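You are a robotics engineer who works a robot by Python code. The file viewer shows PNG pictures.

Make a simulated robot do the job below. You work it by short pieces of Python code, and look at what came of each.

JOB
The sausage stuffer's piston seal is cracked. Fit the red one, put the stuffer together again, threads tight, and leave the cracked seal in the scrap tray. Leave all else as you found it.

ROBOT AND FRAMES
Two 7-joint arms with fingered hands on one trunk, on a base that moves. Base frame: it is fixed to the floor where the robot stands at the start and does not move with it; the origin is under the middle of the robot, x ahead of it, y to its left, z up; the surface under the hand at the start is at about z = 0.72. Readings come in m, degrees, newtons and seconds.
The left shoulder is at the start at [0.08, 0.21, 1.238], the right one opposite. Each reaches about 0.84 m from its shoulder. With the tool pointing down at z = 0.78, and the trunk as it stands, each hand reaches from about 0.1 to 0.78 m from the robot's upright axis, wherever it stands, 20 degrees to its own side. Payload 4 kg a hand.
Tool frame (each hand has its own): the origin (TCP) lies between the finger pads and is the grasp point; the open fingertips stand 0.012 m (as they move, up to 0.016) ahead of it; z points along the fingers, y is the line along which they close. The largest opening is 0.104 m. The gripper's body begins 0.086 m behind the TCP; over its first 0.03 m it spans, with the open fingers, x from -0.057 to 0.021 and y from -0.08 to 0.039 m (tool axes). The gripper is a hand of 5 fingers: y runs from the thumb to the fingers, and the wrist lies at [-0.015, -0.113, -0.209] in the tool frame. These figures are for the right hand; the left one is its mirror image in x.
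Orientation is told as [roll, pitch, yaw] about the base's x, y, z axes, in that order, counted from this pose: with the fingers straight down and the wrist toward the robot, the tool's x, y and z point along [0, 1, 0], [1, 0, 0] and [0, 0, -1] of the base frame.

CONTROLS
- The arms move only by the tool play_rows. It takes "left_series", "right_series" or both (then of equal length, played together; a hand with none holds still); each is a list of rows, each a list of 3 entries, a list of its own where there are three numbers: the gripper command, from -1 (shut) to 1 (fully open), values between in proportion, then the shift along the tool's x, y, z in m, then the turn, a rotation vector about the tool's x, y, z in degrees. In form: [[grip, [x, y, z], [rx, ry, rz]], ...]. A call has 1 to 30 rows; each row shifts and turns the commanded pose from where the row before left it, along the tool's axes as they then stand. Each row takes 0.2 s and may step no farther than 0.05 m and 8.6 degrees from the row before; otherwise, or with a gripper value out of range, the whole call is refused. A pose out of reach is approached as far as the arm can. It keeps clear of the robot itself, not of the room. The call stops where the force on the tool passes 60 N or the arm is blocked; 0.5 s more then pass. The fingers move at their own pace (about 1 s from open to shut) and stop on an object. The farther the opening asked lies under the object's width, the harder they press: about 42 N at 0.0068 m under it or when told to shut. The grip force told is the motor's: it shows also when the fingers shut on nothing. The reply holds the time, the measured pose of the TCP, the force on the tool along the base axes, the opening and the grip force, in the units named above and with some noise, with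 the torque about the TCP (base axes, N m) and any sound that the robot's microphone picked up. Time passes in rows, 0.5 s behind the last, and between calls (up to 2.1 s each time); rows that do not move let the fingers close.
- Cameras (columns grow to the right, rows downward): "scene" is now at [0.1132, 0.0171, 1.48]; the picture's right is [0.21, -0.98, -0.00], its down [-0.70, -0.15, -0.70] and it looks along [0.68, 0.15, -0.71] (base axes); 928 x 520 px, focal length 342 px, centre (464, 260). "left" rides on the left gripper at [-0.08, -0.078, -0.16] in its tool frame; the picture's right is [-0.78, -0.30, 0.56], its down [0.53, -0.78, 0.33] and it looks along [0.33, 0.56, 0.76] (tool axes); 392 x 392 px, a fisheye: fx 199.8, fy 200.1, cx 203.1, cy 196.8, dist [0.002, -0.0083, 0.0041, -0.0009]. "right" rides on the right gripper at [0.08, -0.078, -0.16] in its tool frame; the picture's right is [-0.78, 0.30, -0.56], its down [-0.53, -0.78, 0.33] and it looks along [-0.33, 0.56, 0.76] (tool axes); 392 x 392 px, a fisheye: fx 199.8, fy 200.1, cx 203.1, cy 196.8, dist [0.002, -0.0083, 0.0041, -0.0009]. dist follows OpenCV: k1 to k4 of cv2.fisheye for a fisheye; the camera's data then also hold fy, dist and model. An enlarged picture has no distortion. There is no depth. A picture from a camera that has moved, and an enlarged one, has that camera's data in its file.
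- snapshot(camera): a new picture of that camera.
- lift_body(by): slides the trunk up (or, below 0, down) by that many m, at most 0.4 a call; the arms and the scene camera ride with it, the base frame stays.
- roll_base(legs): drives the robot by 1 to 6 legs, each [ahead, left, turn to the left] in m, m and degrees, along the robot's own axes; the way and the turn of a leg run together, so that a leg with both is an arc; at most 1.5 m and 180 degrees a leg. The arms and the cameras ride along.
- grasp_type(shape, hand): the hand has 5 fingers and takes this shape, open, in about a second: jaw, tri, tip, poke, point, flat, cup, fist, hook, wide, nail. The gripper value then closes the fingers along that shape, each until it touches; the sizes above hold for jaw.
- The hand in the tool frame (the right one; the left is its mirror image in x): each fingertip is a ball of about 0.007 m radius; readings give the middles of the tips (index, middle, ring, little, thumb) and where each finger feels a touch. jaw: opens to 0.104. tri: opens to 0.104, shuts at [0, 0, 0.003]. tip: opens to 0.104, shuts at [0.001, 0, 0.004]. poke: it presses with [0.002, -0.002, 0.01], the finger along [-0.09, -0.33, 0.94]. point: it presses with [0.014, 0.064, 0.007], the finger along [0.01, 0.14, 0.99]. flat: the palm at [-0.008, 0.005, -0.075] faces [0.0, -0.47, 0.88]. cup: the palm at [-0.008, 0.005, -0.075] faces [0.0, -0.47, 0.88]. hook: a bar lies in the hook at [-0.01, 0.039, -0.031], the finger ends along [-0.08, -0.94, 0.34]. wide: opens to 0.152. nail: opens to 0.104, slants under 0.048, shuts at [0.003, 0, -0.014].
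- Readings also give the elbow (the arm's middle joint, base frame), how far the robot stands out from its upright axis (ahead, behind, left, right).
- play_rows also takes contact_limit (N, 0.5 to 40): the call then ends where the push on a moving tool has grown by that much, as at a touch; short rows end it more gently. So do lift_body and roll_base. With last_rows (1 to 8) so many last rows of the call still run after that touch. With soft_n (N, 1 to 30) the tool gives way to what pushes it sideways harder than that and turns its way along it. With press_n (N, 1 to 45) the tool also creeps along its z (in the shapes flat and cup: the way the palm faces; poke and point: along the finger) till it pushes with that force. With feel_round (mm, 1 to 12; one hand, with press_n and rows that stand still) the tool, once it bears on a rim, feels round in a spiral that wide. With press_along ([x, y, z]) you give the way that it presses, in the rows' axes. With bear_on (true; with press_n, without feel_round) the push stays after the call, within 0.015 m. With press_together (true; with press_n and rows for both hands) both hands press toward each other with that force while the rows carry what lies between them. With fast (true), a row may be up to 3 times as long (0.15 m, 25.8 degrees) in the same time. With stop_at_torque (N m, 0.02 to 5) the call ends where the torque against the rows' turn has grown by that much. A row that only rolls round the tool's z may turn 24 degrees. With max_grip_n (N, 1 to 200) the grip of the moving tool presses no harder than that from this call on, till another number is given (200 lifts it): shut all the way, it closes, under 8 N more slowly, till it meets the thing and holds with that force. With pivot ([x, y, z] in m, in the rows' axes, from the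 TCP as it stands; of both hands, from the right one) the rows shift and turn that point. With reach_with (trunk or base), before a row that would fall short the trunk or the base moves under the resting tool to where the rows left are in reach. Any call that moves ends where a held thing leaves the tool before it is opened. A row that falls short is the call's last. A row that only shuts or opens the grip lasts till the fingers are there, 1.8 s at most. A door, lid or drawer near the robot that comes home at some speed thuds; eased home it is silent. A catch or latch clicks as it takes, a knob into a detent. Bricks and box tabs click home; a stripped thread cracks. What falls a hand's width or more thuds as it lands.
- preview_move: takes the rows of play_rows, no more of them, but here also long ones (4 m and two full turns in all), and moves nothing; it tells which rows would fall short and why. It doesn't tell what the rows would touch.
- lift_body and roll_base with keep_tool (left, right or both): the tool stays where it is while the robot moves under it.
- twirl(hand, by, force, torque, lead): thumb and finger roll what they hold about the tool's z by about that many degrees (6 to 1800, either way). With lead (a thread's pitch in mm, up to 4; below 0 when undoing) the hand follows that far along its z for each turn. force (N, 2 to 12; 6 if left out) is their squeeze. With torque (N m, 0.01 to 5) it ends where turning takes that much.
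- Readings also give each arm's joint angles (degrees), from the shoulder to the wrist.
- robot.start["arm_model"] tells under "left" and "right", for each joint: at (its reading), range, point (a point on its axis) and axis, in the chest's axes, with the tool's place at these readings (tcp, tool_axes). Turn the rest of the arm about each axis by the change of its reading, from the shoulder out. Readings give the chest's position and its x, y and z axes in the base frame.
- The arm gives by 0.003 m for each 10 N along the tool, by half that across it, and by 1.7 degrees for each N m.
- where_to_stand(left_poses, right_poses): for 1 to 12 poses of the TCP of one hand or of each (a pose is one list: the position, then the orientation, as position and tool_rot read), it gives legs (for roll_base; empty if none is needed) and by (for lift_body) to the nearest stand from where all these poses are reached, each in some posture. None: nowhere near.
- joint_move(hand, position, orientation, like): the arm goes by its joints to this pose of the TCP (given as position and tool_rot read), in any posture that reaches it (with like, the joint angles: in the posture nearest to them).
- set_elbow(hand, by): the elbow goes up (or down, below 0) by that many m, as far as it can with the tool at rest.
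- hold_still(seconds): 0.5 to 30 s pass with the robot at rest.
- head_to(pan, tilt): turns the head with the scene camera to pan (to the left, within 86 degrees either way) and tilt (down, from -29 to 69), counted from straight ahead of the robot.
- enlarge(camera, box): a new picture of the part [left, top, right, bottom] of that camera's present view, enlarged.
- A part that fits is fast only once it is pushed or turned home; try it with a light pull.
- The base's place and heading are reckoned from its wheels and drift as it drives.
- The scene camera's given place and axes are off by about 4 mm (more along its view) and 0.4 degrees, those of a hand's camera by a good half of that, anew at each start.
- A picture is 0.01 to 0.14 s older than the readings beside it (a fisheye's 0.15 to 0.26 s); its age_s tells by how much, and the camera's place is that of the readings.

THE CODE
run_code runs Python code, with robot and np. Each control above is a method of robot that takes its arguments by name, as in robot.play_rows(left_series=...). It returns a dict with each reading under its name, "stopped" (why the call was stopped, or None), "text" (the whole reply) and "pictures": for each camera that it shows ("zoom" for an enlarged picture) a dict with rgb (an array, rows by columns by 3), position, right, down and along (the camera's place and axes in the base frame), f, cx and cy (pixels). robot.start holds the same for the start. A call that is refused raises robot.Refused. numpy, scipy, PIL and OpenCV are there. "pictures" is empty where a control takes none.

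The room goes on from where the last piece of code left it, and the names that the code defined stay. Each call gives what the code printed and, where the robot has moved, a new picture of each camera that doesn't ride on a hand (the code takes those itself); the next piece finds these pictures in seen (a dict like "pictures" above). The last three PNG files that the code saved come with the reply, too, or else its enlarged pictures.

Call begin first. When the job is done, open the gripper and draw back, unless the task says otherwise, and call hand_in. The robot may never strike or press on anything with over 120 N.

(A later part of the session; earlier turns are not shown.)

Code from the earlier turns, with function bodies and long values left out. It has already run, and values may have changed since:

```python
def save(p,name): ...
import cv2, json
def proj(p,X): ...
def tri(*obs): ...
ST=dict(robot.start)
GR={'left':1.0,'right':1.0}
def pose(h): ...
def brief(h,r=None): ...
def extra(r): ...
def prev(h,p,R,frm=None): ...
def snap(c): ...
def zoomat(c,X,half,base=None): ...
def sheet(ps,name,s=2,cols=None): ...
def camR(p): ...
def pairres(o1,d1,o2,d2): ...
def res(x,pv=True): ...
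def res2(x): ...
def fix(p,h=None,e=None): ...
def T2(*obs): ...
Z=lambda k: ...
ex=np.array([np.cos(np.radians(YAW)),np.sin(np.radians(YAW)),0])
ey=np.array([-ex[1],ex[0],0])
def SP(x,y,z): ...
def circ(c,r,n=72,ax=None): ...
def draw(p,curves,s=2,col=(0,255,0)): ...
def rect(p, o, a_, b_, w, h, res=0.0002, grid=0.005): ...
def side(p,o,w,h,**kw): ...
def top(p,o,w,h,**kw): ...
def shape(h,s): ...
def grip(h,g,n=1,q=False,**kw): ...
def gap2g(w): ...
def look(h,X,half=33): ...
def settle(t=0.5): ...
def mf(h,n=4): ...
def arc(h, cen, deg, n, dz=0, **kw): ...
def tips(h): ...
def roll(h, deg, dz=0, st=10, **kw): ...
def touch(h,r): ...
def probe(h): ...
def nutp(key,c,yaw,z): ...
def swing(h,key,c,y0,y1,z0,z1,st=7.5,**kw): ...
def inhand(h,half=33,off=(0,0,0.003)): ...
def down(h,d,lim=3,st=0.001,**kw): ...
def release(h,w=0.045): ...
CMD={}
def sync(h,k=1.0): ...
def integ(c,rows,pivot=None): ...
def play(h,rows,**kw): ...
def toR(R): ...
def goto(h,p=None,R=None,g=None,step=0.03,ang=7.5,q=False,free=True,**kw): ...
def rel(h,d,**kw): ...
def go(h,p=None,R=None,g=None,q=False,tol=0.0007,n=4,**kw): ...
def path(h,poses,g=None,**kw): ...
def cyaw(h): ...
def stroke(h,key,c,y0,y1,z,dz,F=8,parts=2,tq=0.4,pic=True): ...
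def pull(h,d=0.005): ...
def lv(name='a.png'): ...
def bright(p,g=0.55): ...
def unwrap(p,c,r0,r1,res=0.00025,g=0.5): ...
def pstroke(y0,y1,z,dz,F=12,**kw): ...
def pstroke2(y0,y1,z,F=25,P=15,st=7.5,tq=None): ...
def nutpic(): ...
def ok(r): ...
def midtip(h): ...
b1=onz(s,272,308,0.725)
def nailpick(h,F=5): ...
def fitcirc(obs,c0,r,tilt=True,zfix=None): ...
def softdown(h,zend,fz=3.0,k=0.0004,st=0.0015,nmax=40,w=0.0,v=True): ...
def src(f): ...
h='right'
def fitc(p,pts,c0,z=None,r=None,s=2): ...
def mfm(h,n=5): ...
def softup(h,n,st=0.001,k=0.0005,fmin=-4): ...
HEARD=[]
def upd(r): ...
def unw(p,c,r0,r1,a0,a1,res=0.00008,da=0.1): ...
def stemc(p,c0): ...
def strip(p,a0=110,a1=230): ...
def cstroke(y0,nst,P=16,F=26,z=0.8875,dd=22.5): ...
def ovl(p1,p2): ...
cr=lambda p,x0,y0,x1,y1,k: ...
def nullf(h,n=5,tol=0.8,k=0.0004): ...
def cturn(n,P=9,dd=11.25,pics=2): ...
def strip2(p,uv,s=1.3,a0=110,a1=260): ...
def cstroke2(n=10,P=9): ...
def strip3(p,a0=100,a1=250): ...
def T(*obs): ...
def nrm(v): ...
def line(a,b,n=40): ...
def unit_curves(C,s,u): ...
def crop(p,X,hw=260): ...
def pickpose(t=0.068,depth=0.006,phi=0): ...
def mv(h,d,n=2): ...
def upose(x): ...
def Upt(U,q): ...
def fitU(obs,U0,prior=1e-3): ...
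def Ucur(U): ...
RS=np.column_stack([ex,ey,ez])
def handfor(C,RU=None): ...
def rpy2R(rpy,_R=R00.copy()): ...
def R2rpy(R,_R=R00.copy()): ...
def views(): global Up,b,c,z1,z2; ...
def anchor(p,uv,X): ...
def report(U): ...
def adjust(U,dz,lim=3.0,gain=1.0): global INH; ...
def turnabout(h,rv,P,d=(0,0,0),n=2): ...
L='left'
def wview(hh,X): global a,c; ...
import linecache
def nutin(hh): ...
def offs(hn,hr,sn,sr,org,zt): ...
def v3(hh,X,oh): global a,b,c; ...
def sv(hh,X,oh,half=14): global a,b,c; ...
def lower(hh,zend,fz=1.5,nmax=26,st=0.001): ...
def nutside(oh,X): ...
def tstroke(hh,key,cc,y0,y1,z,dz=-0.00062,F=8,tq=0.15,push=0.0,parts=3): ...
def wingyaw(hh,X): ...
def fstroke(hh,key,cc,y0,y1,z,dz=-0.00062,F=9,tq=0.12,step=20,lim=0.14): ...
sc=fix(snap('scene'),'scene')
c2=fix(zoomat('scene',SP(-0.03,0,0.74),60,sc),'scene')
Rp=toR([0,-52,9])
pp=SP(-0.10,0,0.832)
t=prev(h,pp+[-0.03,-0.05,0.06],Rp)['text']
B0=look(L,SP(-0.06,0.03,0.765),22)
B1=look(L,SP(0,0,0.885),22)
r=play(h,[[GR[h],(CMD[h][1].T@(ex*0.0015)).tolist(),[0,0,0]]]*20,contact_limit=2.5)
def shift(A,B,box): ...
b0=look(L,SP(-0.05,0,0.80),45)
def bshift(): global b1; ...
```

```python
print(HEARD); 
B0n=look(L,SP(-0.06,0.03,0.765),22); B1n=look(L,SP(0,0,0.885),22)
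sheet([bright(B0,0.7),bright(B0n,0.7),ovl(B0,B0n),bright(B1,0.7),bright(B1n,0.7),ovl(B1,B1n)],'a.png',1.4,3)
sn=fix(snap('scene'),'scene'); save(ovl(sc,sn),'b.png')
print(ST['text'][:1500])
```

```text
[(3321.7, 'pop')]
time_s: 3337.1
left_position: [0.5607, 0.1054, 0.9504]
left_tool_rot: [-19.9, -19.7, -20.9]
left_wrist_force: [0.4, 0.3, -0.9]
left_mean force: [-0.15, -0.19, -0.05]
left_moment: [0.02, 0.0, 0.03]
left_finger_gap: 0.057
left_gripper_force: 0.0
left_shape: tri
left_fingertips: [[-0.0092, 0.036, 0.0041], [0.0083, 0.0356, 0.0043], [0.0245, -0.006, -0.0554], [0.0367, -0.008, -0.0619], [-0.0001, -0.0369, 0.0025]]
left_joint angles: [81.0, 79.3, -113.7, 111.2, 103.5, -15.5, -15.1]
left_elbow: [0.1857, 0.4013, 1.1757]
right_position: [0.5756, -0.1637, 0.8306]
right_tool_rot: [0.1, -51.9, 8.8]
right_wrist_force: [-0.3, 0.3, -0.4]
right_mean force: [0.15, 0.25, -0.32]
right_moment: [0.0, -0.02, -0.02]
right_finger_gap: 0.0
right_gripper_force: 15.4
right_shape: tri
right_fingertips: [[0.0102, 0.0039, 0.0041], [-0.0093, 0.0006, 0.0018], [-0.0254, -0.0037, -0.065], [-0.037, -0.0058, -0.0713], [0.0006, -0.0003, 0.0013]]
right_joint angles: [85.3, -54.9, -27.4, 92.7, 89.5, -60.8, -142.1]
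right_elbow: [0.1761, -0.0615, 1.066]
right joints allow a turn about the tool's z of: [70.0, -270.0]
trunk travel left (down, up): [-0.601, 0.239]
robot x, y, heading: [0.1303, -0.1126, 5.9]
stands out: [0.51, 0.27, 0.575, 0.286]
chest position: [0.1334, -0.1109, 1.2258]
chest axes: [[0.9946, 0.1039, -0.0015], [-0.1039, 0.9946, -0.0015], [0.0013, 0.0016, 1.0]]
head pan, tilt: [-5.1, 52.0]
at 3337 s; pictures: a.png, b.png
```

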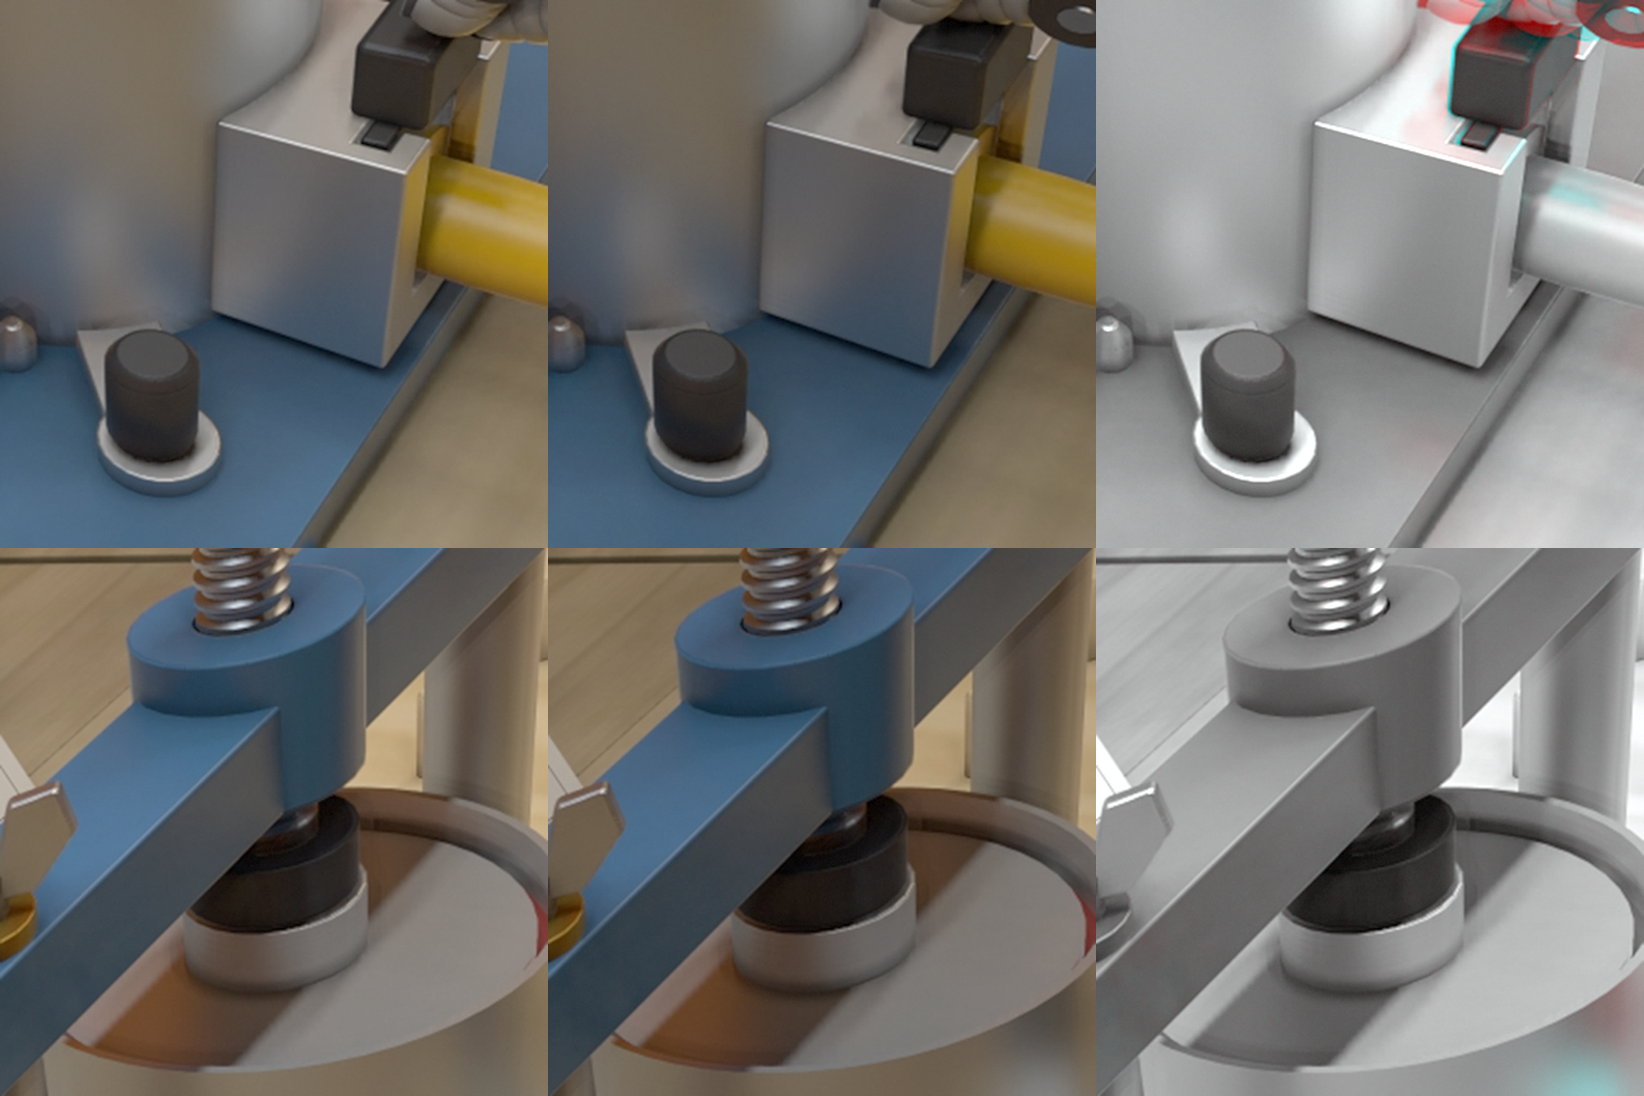

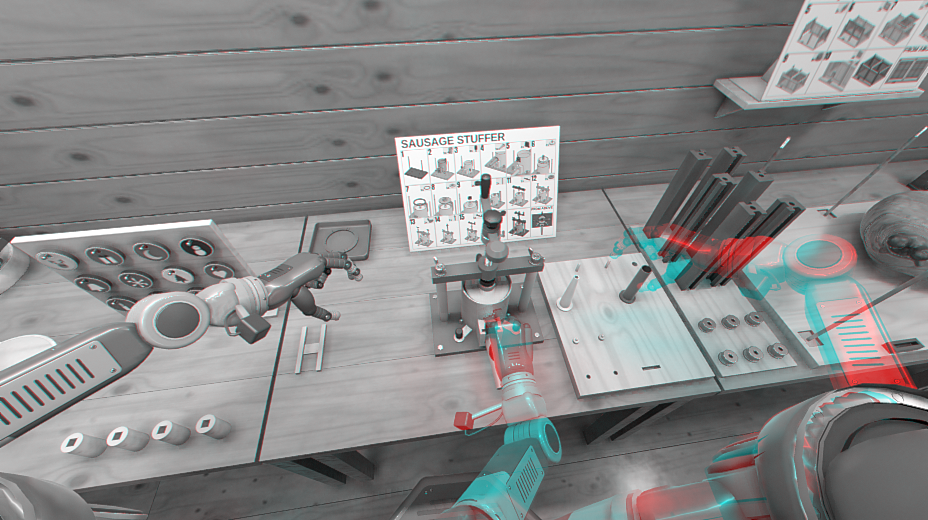

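```python
sync(h); ok(goto(h,pose(h)[0]+[-0.004,0,0.03],step=0.004,contact_limit=3,q=True))
ok(goto(h,[0.53,-0.27,0.92],toR([0,-40,15]),q=True,step=0.015,ang=5))
B0m=look(L,SP(-0.06,0.03,0.765),22)
sn=fix(snap('scene'),'scene'); c3=fix(zoomat('scene',SP(-0.03,0,0.74),60,sn),'scene')
Xk=SP(-0.075,0,0.80)
T0=top(bright(c2,0.7),Xk,0.08,0.08,res=0.08/600); T1=top(bright(c3,0.7),Xk,0.08,0.08,res=0.08/600)
kz=look(L,Xk,14)
sheet([T0,T1,ovl(T0,T1),dict(rgb=cv2.resize(bright(kz,0.6)['rgb'],(600,600),interpolation=cv2.INTER_CUBIC)),dict(rgb=cv2.resize(ovl(B0,B0m)['rgb'],(600,600))),dict(rgb=cv2.resize(ovl(B0n,B0m)['rgb'],(600,600)))],'a.png',1,3)
Xsh=np.array([0.90,-0.17,0.93]); save(fix(zoomat('scene',Xsh,60,sn),'scene'),'b.png')
```

```text
at 3341 s; pictures: scene, a.png, b.png
```

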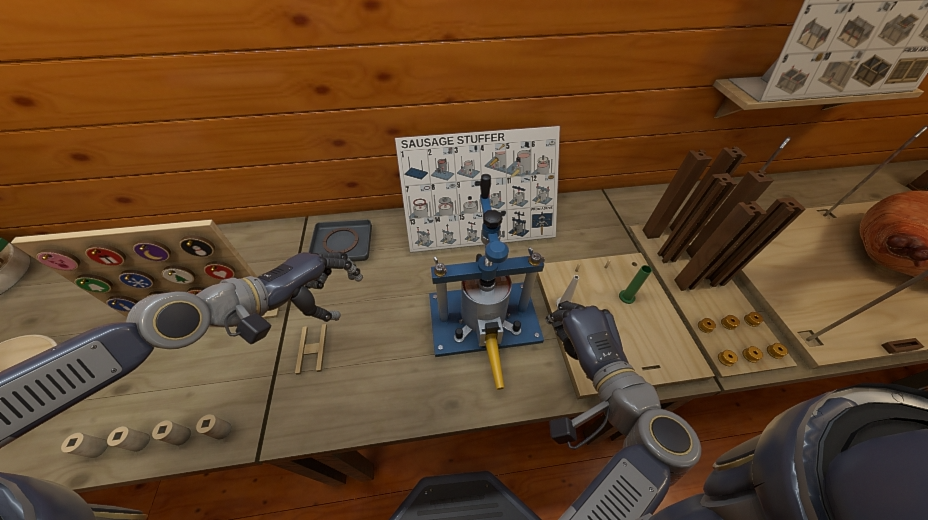

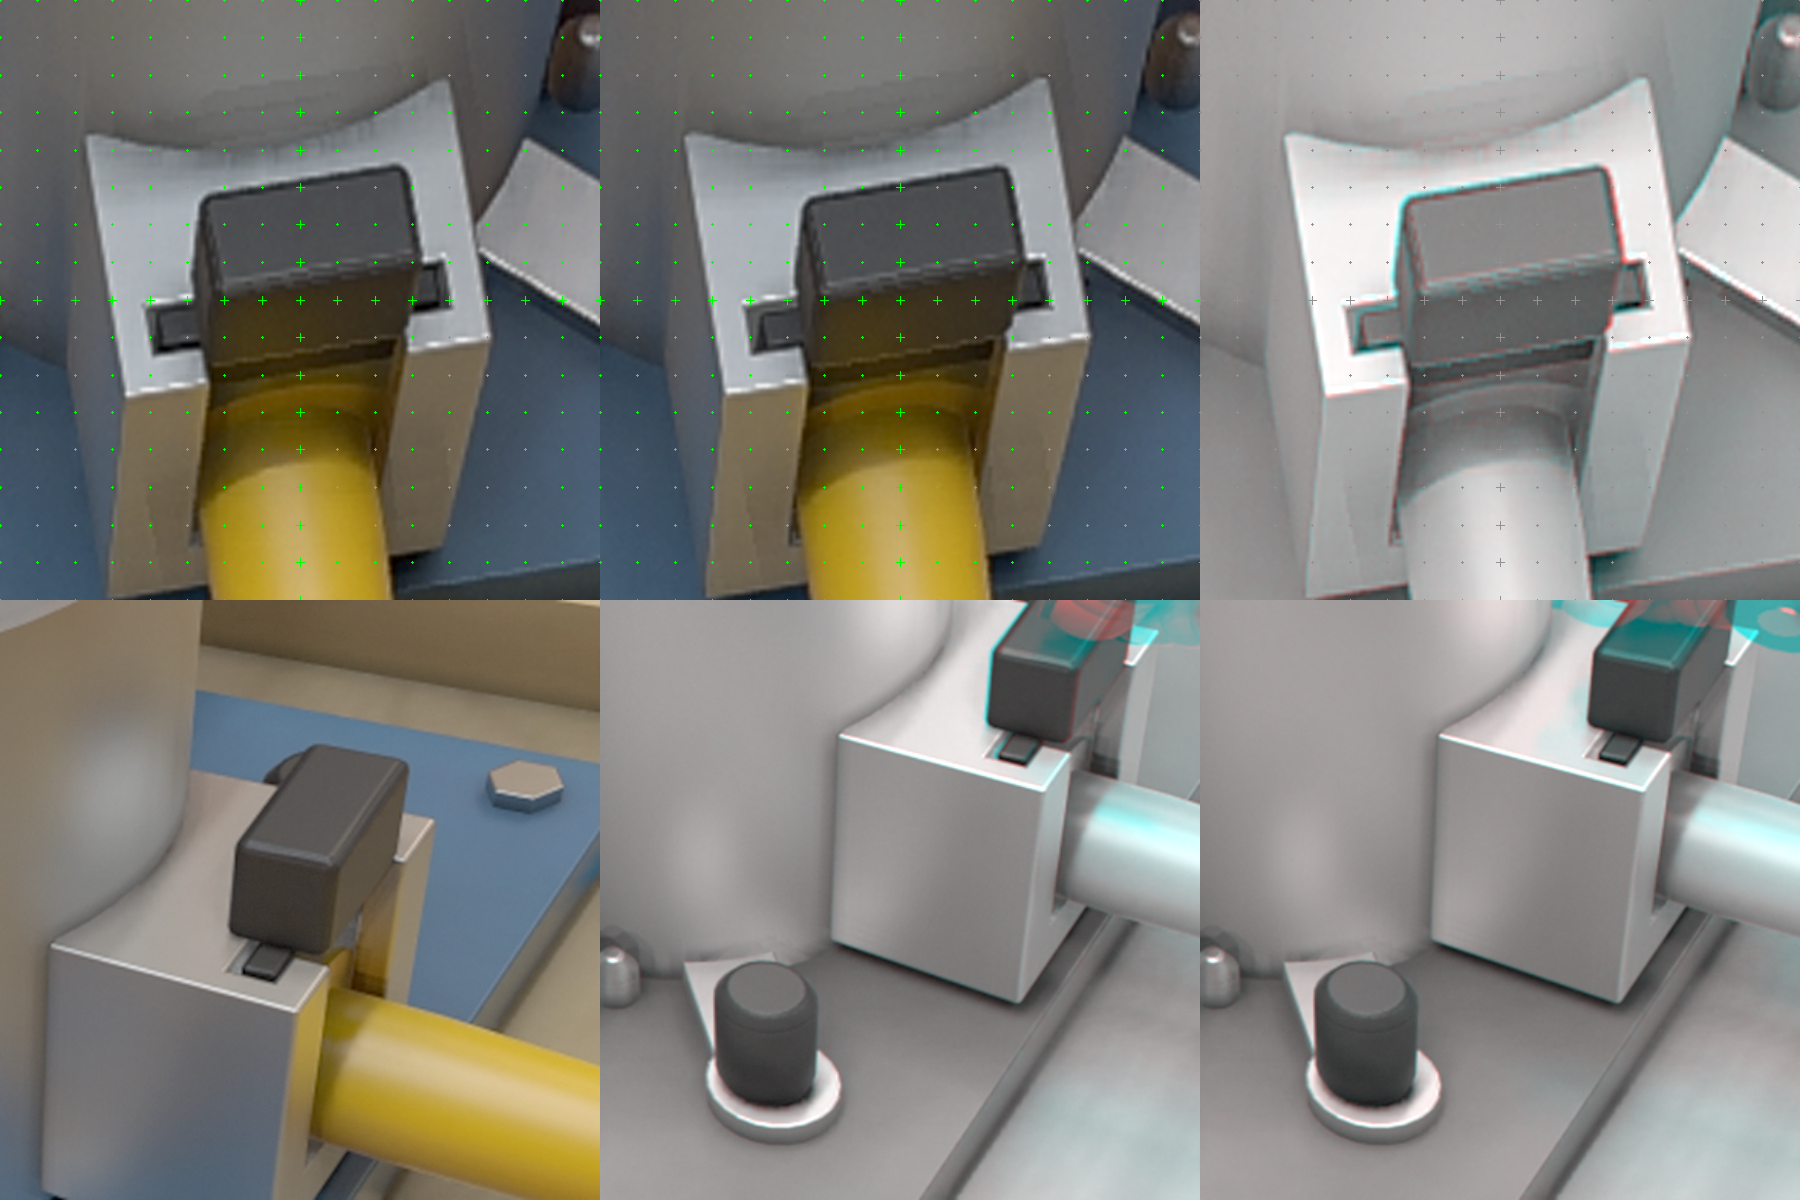

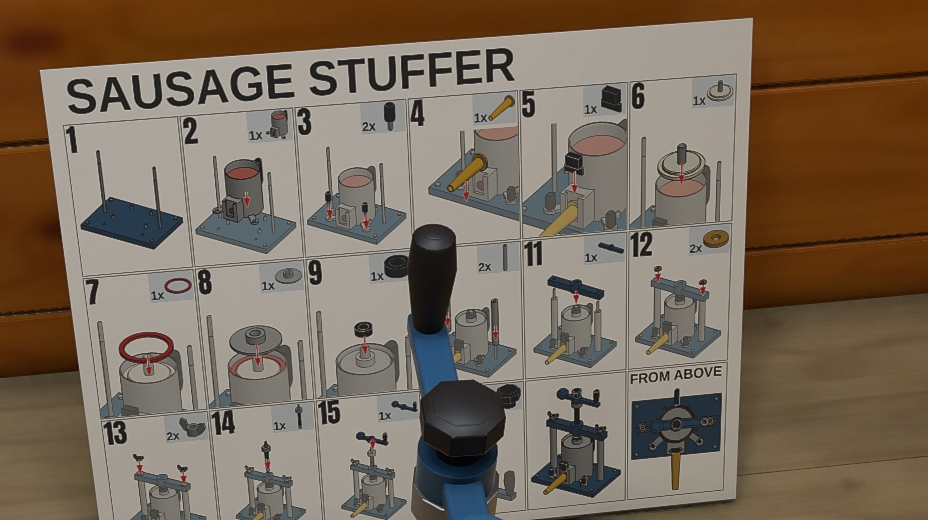

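```python
P=Xk+np.array([(300-227.5)*0.08/600,-13.5*0.08/600,0]); u,v=proj(c3,P)
KY,e=tri((c3,u,v),(kz,211,133)); print(KY,e,KY-SP(0,0,0))
allk=sorted([k for k in linecache.cache if k.startswith('code')],key=lambda s:int(s[4:]))
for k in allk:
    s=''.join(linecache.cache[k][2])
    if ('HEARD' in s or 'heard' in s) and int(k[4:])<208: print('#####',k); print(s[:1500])
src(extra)
```

```text
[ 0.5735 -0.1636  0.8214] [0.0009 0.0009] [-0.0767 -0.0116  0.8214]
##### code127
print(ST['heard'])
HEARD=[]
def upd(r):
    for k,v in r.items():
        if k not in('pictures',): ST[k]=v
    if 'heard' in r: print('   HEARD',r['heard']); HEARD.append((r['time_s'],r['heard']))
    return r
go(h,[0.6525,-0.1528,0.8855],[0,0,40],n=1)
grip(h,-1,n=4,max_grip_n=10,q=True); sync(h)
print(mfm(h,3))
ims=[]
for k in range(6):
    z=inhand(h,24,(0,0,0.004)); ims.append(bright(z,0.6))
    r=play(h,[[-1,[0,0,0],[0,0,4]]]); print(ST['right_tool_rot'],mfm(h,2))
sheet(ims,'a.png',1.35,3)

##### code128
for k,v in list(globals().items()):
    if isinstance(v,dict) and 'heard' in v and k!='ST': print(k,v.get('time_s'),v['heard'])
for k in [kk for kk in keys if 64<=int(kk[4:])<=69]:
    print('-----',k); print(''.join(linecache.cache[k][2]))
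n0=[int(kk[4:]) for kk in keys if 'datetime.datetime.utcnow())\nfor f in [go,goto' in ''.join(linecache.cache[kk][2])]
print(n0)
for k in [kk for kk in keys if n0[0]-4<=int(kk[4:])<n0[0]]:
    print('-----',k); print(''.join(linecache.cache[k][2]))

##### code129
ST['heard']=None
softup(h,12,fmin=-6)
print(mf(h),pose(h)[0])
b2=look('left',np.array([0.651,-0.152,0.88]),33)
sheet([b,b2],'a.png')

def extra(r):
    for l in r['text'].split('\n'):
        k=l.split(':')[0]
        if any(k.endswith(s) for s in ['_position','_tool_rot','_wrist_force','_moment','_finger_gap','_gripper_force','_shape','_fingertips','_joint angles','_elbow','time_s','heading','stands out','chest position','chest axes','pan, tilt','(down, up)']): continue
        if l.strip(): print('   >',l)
at 3341 s; pictures: none, as the robot has not moved
```

```python
shape(h,'poke'); print(ST['right_fingertips'],ST['right_finger_gap'])
Rk=toR([0,-33,9]); PT=np.array([0.002,-0.002,0.003])   # ball centre of the pressing finger
tg=KY+[0,0,0.007]-Rk@PT
ok(goto(h,tg+[-0.01,-0.02,0.07],Rk,q=True,step=0.015,ang=5)); print(ST['right_elbow'],ST['right_joint angles'])
ok(goto(h,tg+[-0.003,0,0.035],Rk,q=True,step=0.008,contact_limit=3)); settle()
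b1=look(L,SP(-0.05,0,0.83),45); a=look(h,KY,45)
sheet([draw(bright(b1,0.7),[KY,tips(h)[0]]),draw(bright(a,0.7),[KY,tips(h)[0]])],'a.png',1); print(tips(h)[0]-KY)
```

```text
[[0.0021, 0.0046, 0.0039], [-0.0086, -0.0038, -0.042], [-0.0254, -0.0067, -0.0511], [-0.0386, -0.0086, -0.0554], [0.0121, 0.0008, -0.039]] 0.0
[0.1268, -0.0645, 1.1003] [75.5, -62.1, -40.4, 121.6, 44.4, -40.1, -96.9]
[-0.0005  0.0009  0.0449]
at 3347 s; pictures: scene, a.png
```

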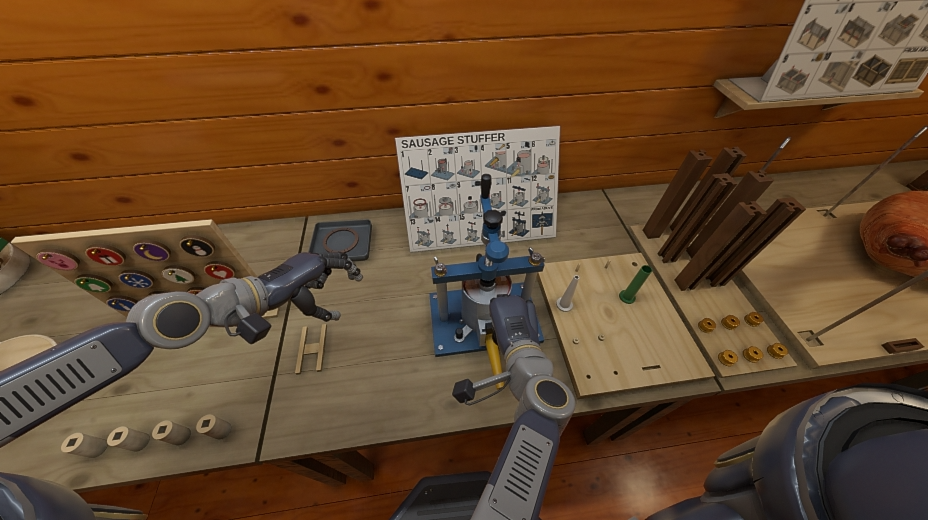

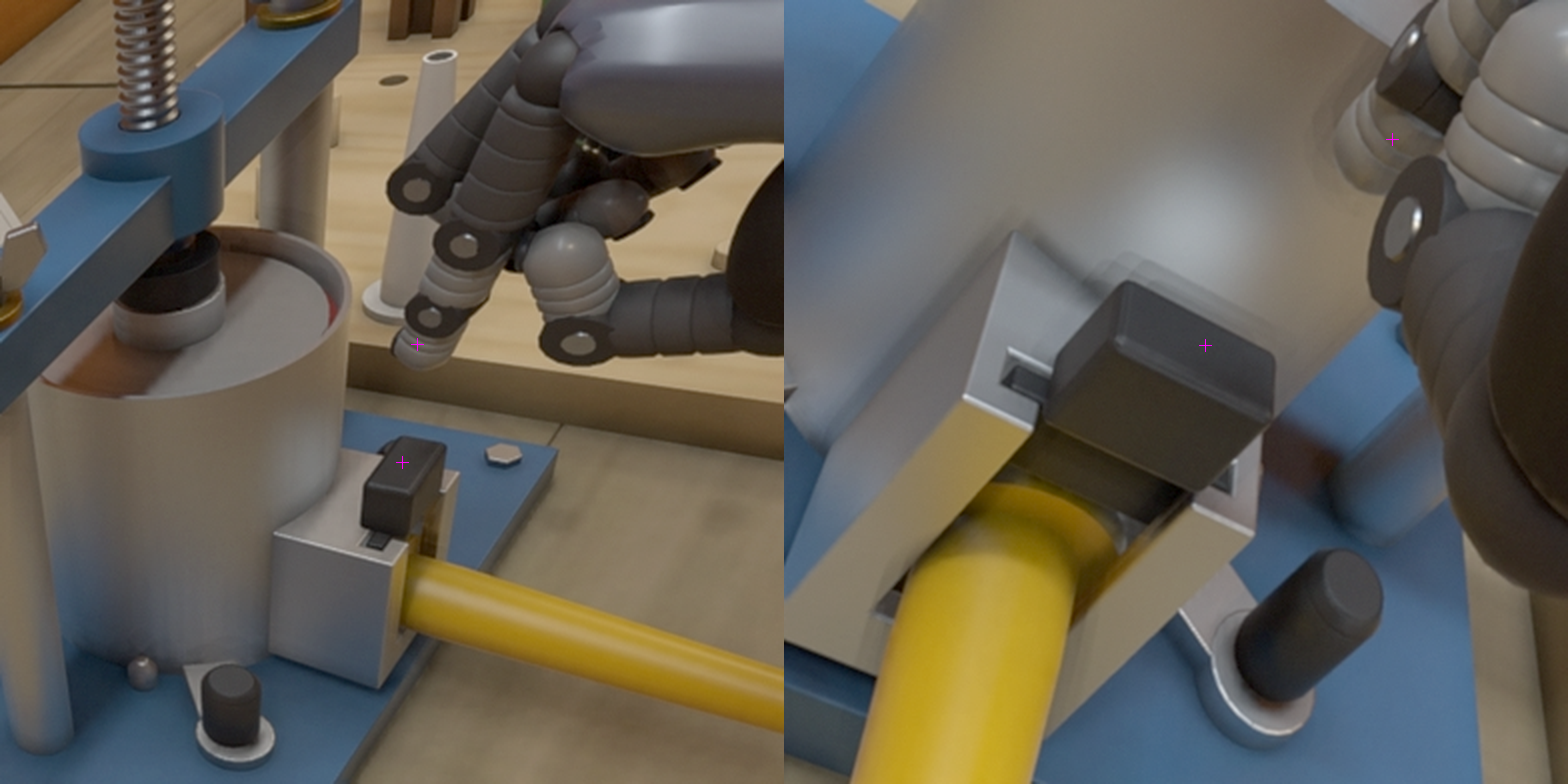

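```python
Rk=toR([0,-41,9]); PT=np.array(ST['right_fingertips'][0])
tg=KY+[0.0005,0,0.007]-Rk@PT
ok(goto(h,tg+[0,0,0.03],Rk,q=True,step=0.006,ang=3,contact_limit=3))
r=go(h,tg+[0,0,0.008],Rk,step=0.004,n=1,contact_limit=3); print(ST.get('right_touch'),r.get('right_touch'))
b1=look(L,SP(-0.05,0,0.83),45); a=look(h,KY,33)
sheet([draw(bright(b1,0.7),[KY,tips(h)[0]]),draw(bright(a,0.7),[KY,tips(h)[0]])],'a.png',1); print(tips(h)[0]-KY)
```

```text
right t 3352.1 p [0.5706, -0.1651, 0.8373] rot [-0.3, -41.3, 9.0] F [0.5, 0.6, -0.5] M [-0.02, 0.02, -0.01] gap 0.0 gf 0.2 stop: None
   err mm [-0.5  0.9 -0.7] iters 1
[[0.0054, 0.0052, 0.0037], [-0.0119, 0.0085, 0.0035], None, None, [-0.0013, -0.0087, 0.004]] None
[0.     0.0009 0.0143]
at 3352 s; pictures: scene, a.png
```

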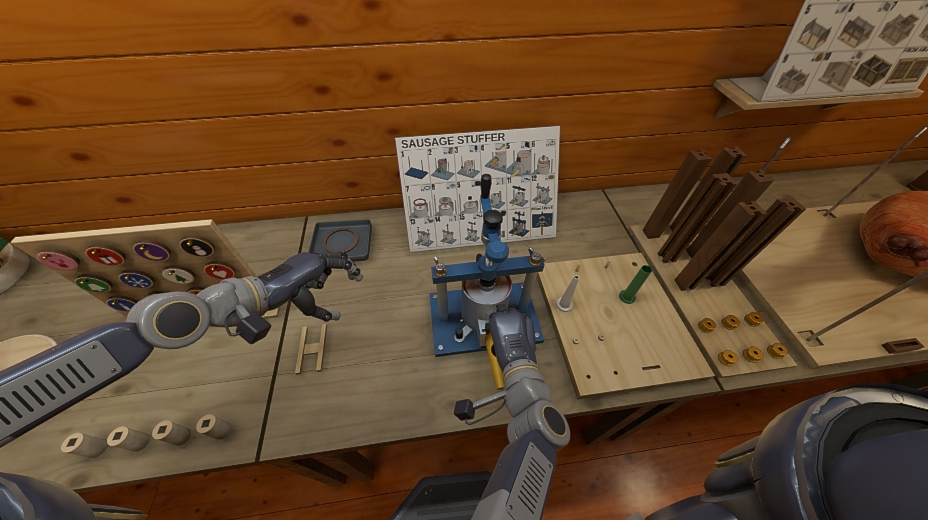

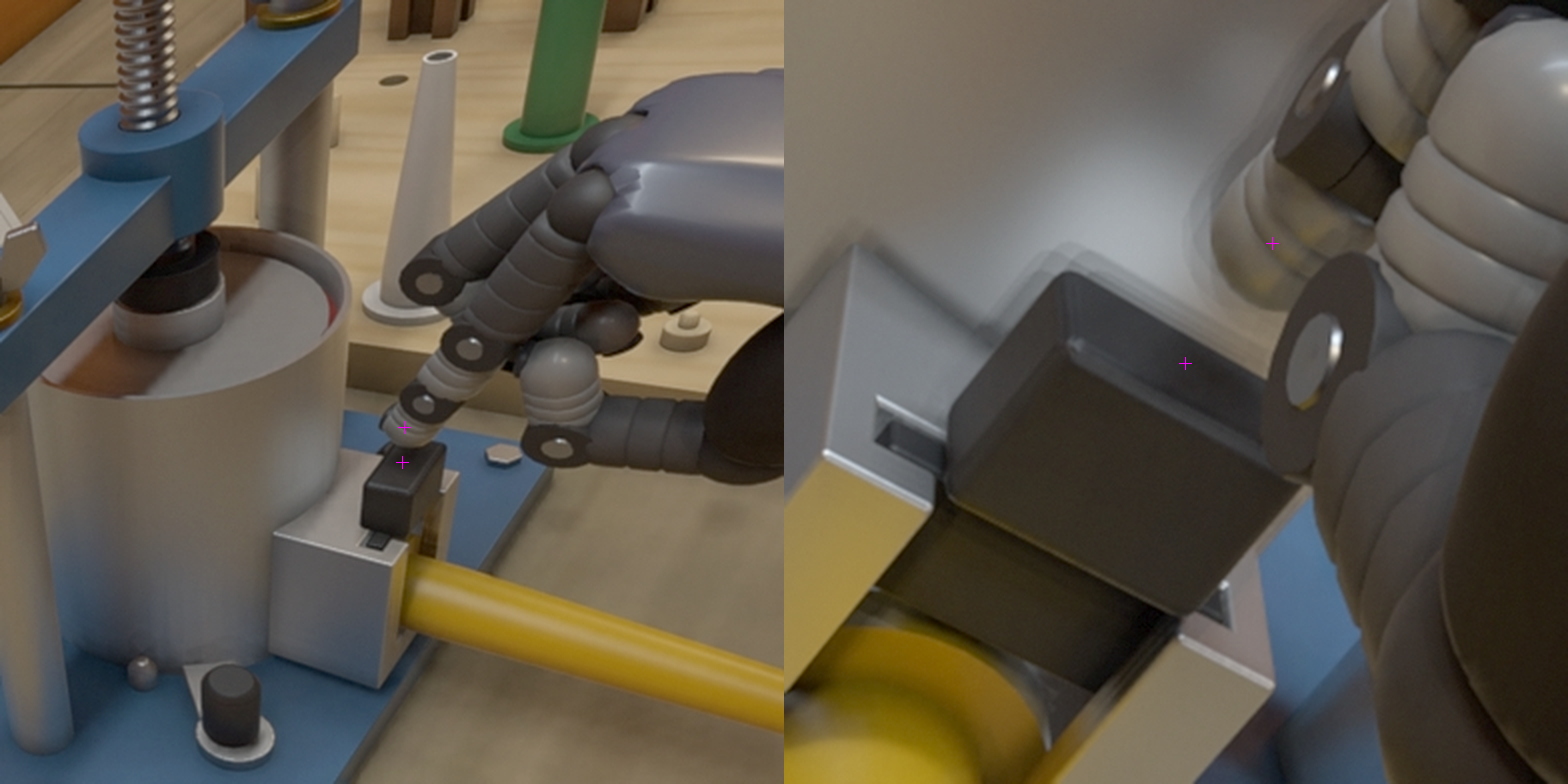

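```python
sync(h); mv(h,[0.0005,-0.0005,-0.003],2); nh=len(HEARD)
for i in range(20):
    mv(h,[0,0,-0.001],1); f=mf(h,2); print(np.round(pose(h)[0],4),np.round(f,1),np.round(tips(h)[0]-KY,4))
    if len(HEARD)>nh or f[2]>12 or np.linalg.norm(f[:2])>4: break
    if np.linalg.norm(f[:2])>1.2: mv(h,np.r_[np.clip(0.0003*f[:2],-0.0007,0.0007),0],1)
B0p=look(L,SP(-0.06,0.03,0.765),22); b1=look(L,SP(-0.05,0,0.83),45)
sheet([bright(b1,0.7),ovl(B0,B0p),ovl(B0m,B0p)],'a.png',1.5,3)
```

```text
[ 0.5714 -0.1675  0.8353] [-0.1  0.1 -0.4] [ 0.0008 -0.0015  0.0123]
[ 0.5713 -0.1682  0.8333] [-0.  -0.1  0.2] [ 0.0007 -0.0022  0.0103]
[ 0.5716 -0.1663  0.831 ] [-0.5 -0.  -0.6] [ 0.001  -0.0003  0.008 ]
[ 0.5717 -0.1656  0.8309] [ 0.   0.1 -0.2] [0.0011 0.0004 0.0079]
[ 0.5714 -0.1666  0.8291] [ 0.5 -0.5 -0.1] [ 0.0008 -0.0006  0.0061]
[ 0.5704 -0.167   0.8275] [-0.   0.2  0.5] [-0.0013 -0.0011  0.004 ]
[ 0.5705 -0.167   0.8284] [0.  0.1 0.7] [-0.001  -0.0012  0.0054]
   HEARD snap
[ 0.571  -0.1652  0.8271] [-0.1  0.6  2.5] [-0.0003  0.0009  0.0041]
at 3361 s; pictures: scene, a.png
```

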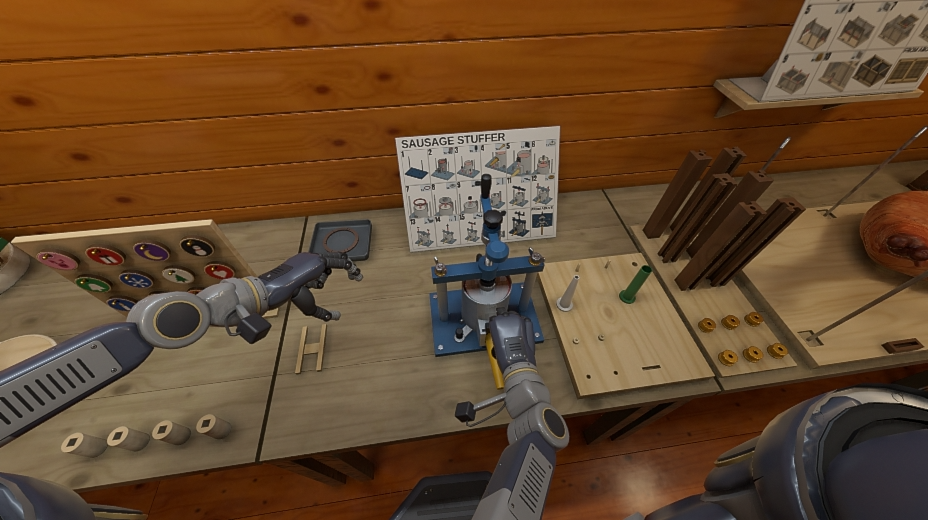

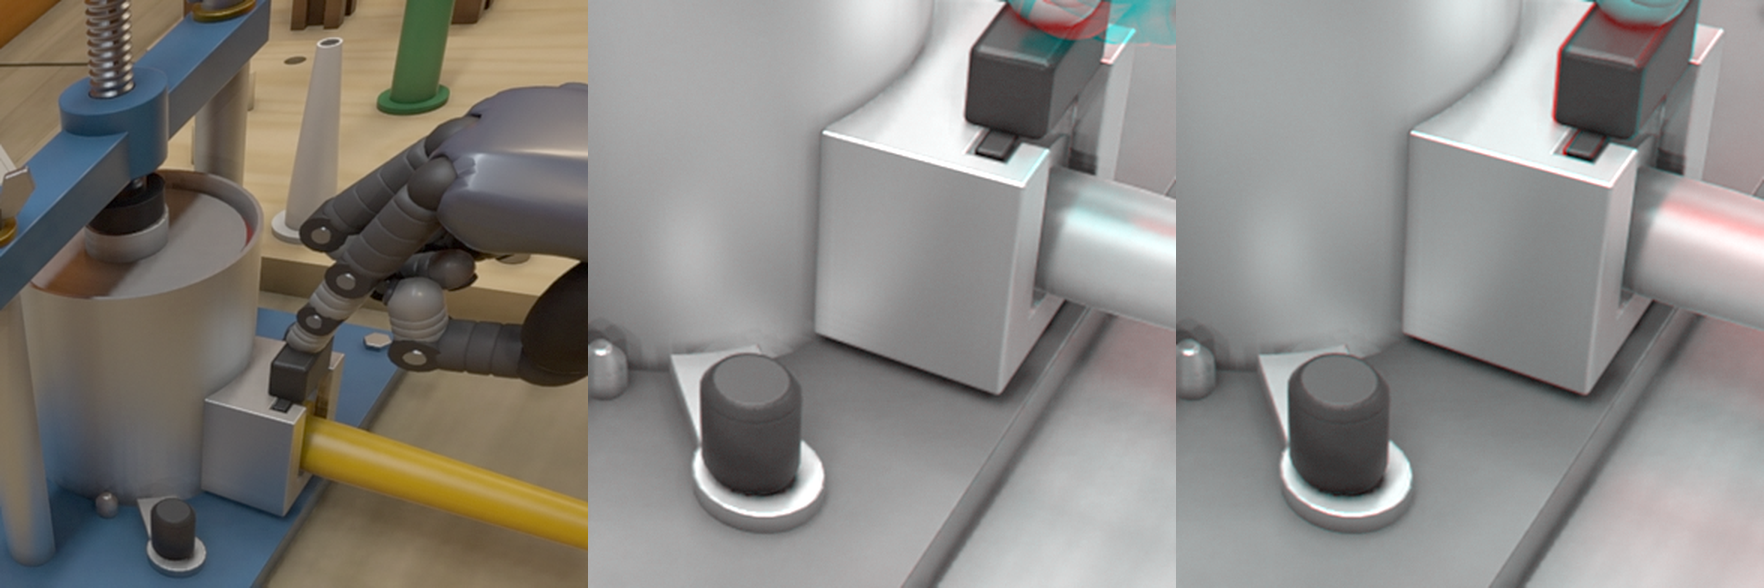

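```python
aK=a
sync(h); mv(h,[0,0,0.004],2); mv(h,[0,0,0.02],3); settle(); print(HEARD)
def t1px(u,v): return proj(c3,Xk+np.array([(300-v)*0.08/600,-(u-900)*0.08/600,0]))
for nm,(uh,vh),(us,vs) in (('Rin',(396,633),(1005,347)),('Rout',(491,685),(1090,338)),('Lout',(41,453),(722,393)),('Lin',(150,505),(803,382))):
    X,e=tri((aK,uh/2,vh/2),(c3,*t1px(us,vs))); print(nm,X,e,np.round(RS.T@(X-SP(0,0,0)),4))
B0p=look(L,SP(-0.06,0.03,0.765),22); sheet([ovl(B0,B0p)],'a.png',1.5)
```

```text
[(3321.7, 'pop'), (3360.6, 'snap')]
Rin [ 0.5691 -0.178   0.8012] [0.0004 0.0004] [-0.0842 -0.013   0.8012]
Rout [ 0.5704 -0.1891  0.8012] [0.0002 0.0002] [-0.0847 -0.0242  0.8012]
Lout [ 0.5633 -0.1406  0.8007] [0.0006 0.0006] [-0.0841  0.0249  0.8007]
Lin [ 0.5643 -0.1512  0.8015] [0.0006 0.0006] [-0.0848  0.0142  0.8015]
at 3363 s; pictures: scene, a.png
```

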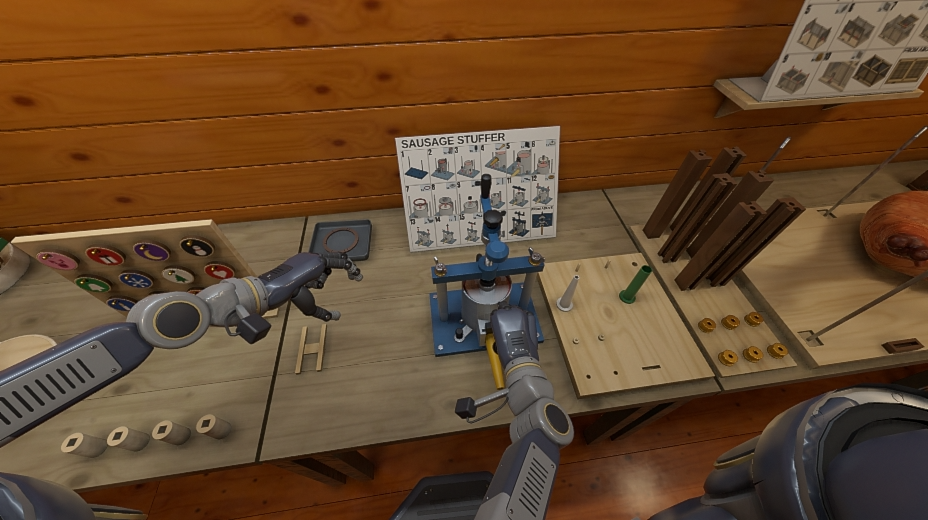

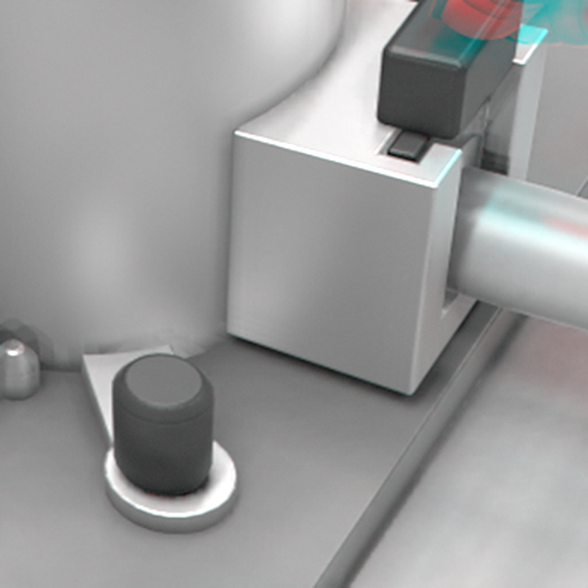

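```python
Rk=toR([0,-45,40]); PT=np.array(ST['right_fingertips'][0]); FP=SP(-0.0845-0.007,-0.0215,0.788)
tg=FP-Rk@PT
sync(h); ok(goto(h,pose(h)[0]+[-0.015,-0.03,0.015],q=True,step=0.008,contact_limit=3))
ok(goto(h,tg-0.022*ex-0.012*ey+[0,0,0.05],Rk,q=True,step=0.008,ang=4,contact_limit=3))
ok(goto(h,tg-0.022*ex-0.012*ey,Rk,q=True,step=0.006,contact_limit=2.5))
r=go(h,tg-0.007*ex,Rk,step=0.003,n=1,contact_limit=2.5); print(ST['right_elbow'],ST['right_joint angles'])
b1=look(L,SP(-0.08,0,0.80),45); a=look(h,FP,40); sn=fix(snap('scene'),'scene'); c=fix(zoomat('scene',FP,43,sn),'scene')
sheet([draw(bright(b1,0.7),[FP]),draw(bright(a,0.7),[FP])],'a.png',1); save(draw(bright(c,0.7),[FP],s=1),'b.png'); print(tips(h)[0]-FP)
```

```text
right t 3373.1 p [0.5572, -0.1915, 0.7905] rot [0.1, -44.3, 39.9] F [-0.3, -0.8, 0.6] M [0.0, 0.0, -0.04] gap 0.0 gf 0.1 stop: None
   err mm [0.9 0.7 0.1] iters 1
[0.1622, -0.1859, 0.9634] [69.3, -25.6, -26.4, 89.3, 76.0, -72.3, -111.9]
[-0.0061 -0.0004  0.0001]
at 3373 s; pictures: scene, a.png, b.png
```

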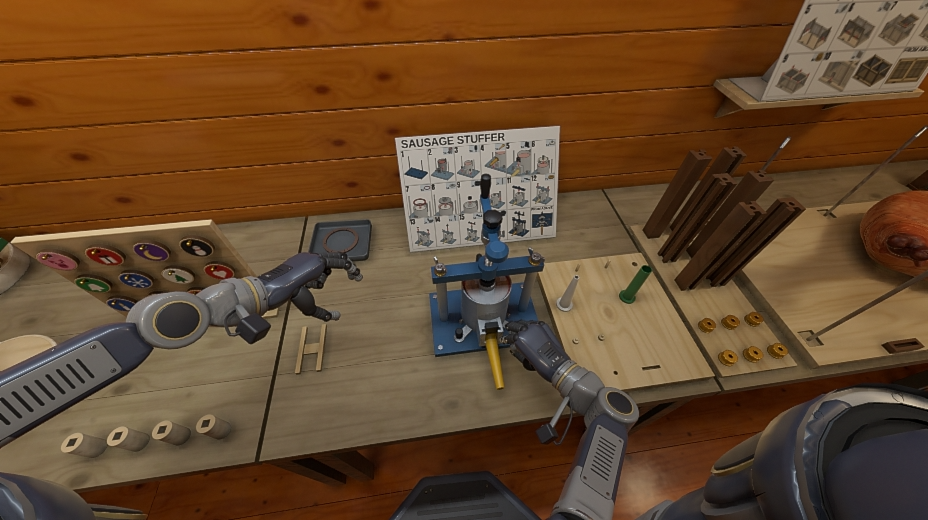

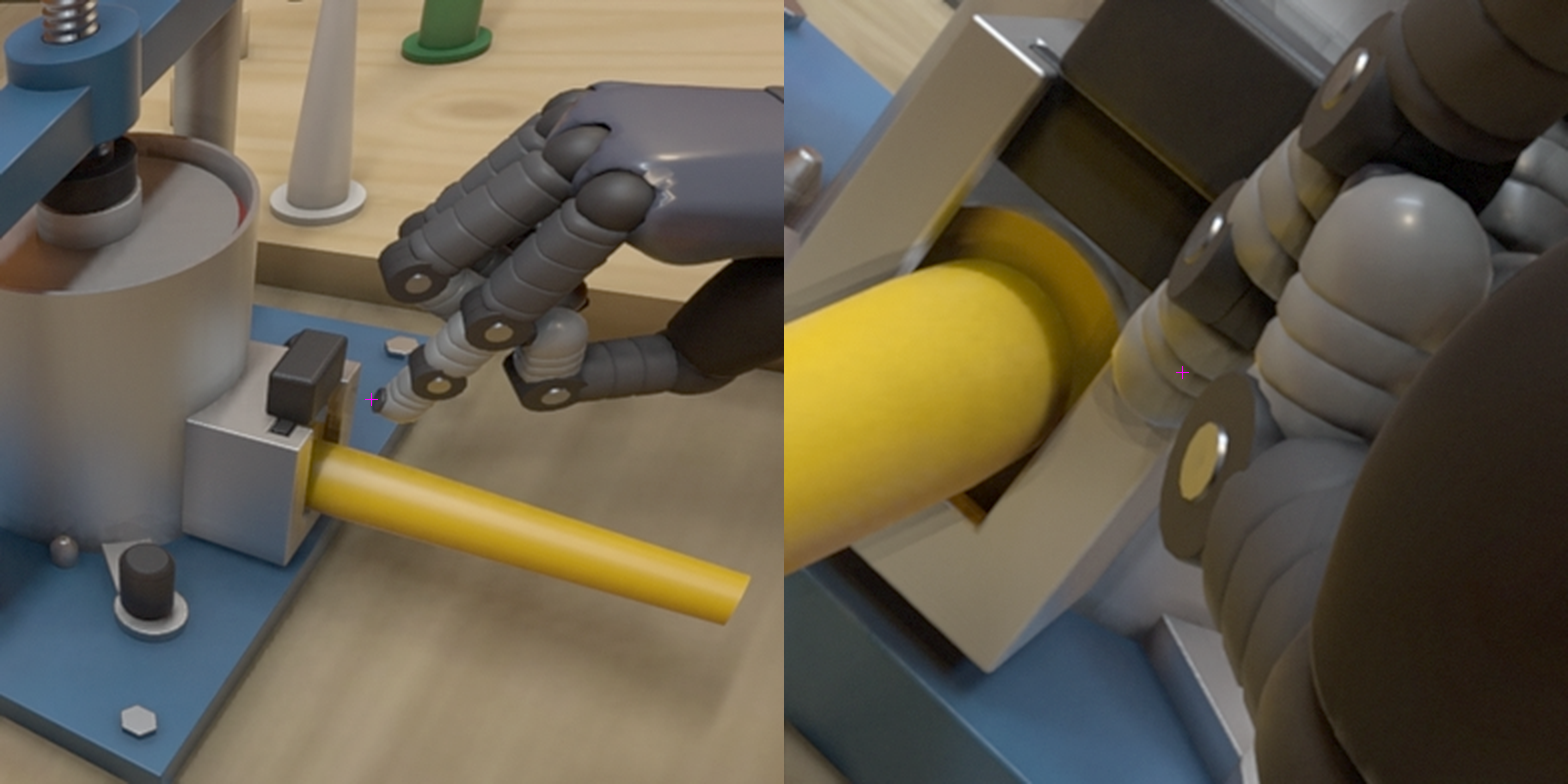

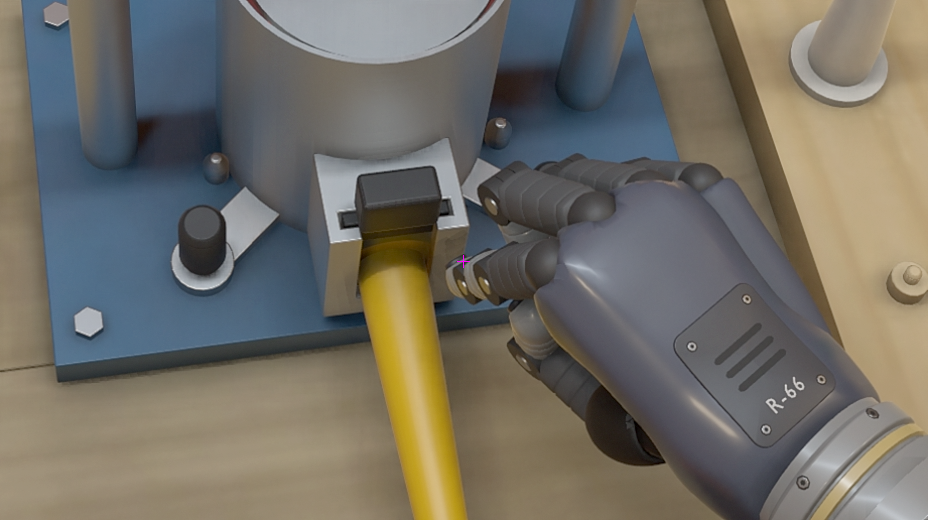

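```python
sync(h); mv(h,0.0025*ey+0.003*ex,2); settle()
b0=look(L,SP(-0.05,0,0.80),45); nh=len(HEARD)
def bshift():
    global b1
    b1=look(L,SP(-0.05,0,0.80),45)
    ref=shift(b0,b1,(98,300,148,350)); blk=shift(b0,b1,(135,262,212,310)); hub=shift(b0,b1,(56,100,118,135)); ref2=shift(b0,b1,(40,22,118,70))
    return np.round(blk-ref,2),np.round(hub-ref2,2)
for i in range(16):
    mv(h,ex*0.001,1); f=mf(h,2); s_=bshift(); print(np.round(pose(h)[0],4),np.round(f,1),s_[0],s_[1],np.round(RS.T@(tips(h)[0]-FP),4))
    if np.linalg.norm(f)>12 or s_[0][0]<-2.0 or len(HEARD)>nh: break
sheet([bright(b1,0.7),ovl(b0,b1)],'a.png',2)
```

```text
[ 0.5601 -0.1896  0.7904] [0.1 0.2 0.6] [-0.02 -0.01] [-0.02 -0.01] [-0.0029  0.002  -0.    ]
[ 0.5615 -0.1874  0.7903] [-0.   0.1  0.2] [-0.02 -0.02] [0. 0.] [-0.0012  0.004  -0.0001]
[ 0.5623 -0.1892  0.7913] [ 0.2  0.2 -0. ] [-0.03 -0.02] [-0.   -0.01] [-0.0008  0.0012 -0.0003]
[ 0.5613 -0.187   0.7908] [-0.9 -0.1 -0.2] [-0.06 -0.06] [ 0.06 -0.01] [-0.0016  0.0035 -0.0003]
[ 0.5638 -0.1888  0.791 ] [-2.9 -0.2  0.3] [-0.13 -0.07] [ 0.18 -0.41] [0.0011 0.0011 0.0002]
[ 0.5643 -0.1874  0.791 ] [-3.  -0.5  0.6] [-1.02 -0.49] [-1.21 -0.11] [0.0023 0.0029 0.0019]
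[ 0.5653 -0.1875  0.7905] [-1.5 -0.2 -0.4] [-0.89 -0.48] [-1.25 -0.1 ] [0.     0.0024 0.    ]
[ 0.5653 -0.1874  0.7911] [-5.  -1.9  1.9] [-0.98 -0.44] [-1.1  -0.15] [0.0007 0.0022 0.0005]
[ 0.5669 -0.1879  0.7913] [-4.7 -0.9  0.4] [-2.48 -0.72] [-2.93 -0.07] [ 0.002   0.0015 -0.0003]
at 3385 s; pictures: scene, a.png
```

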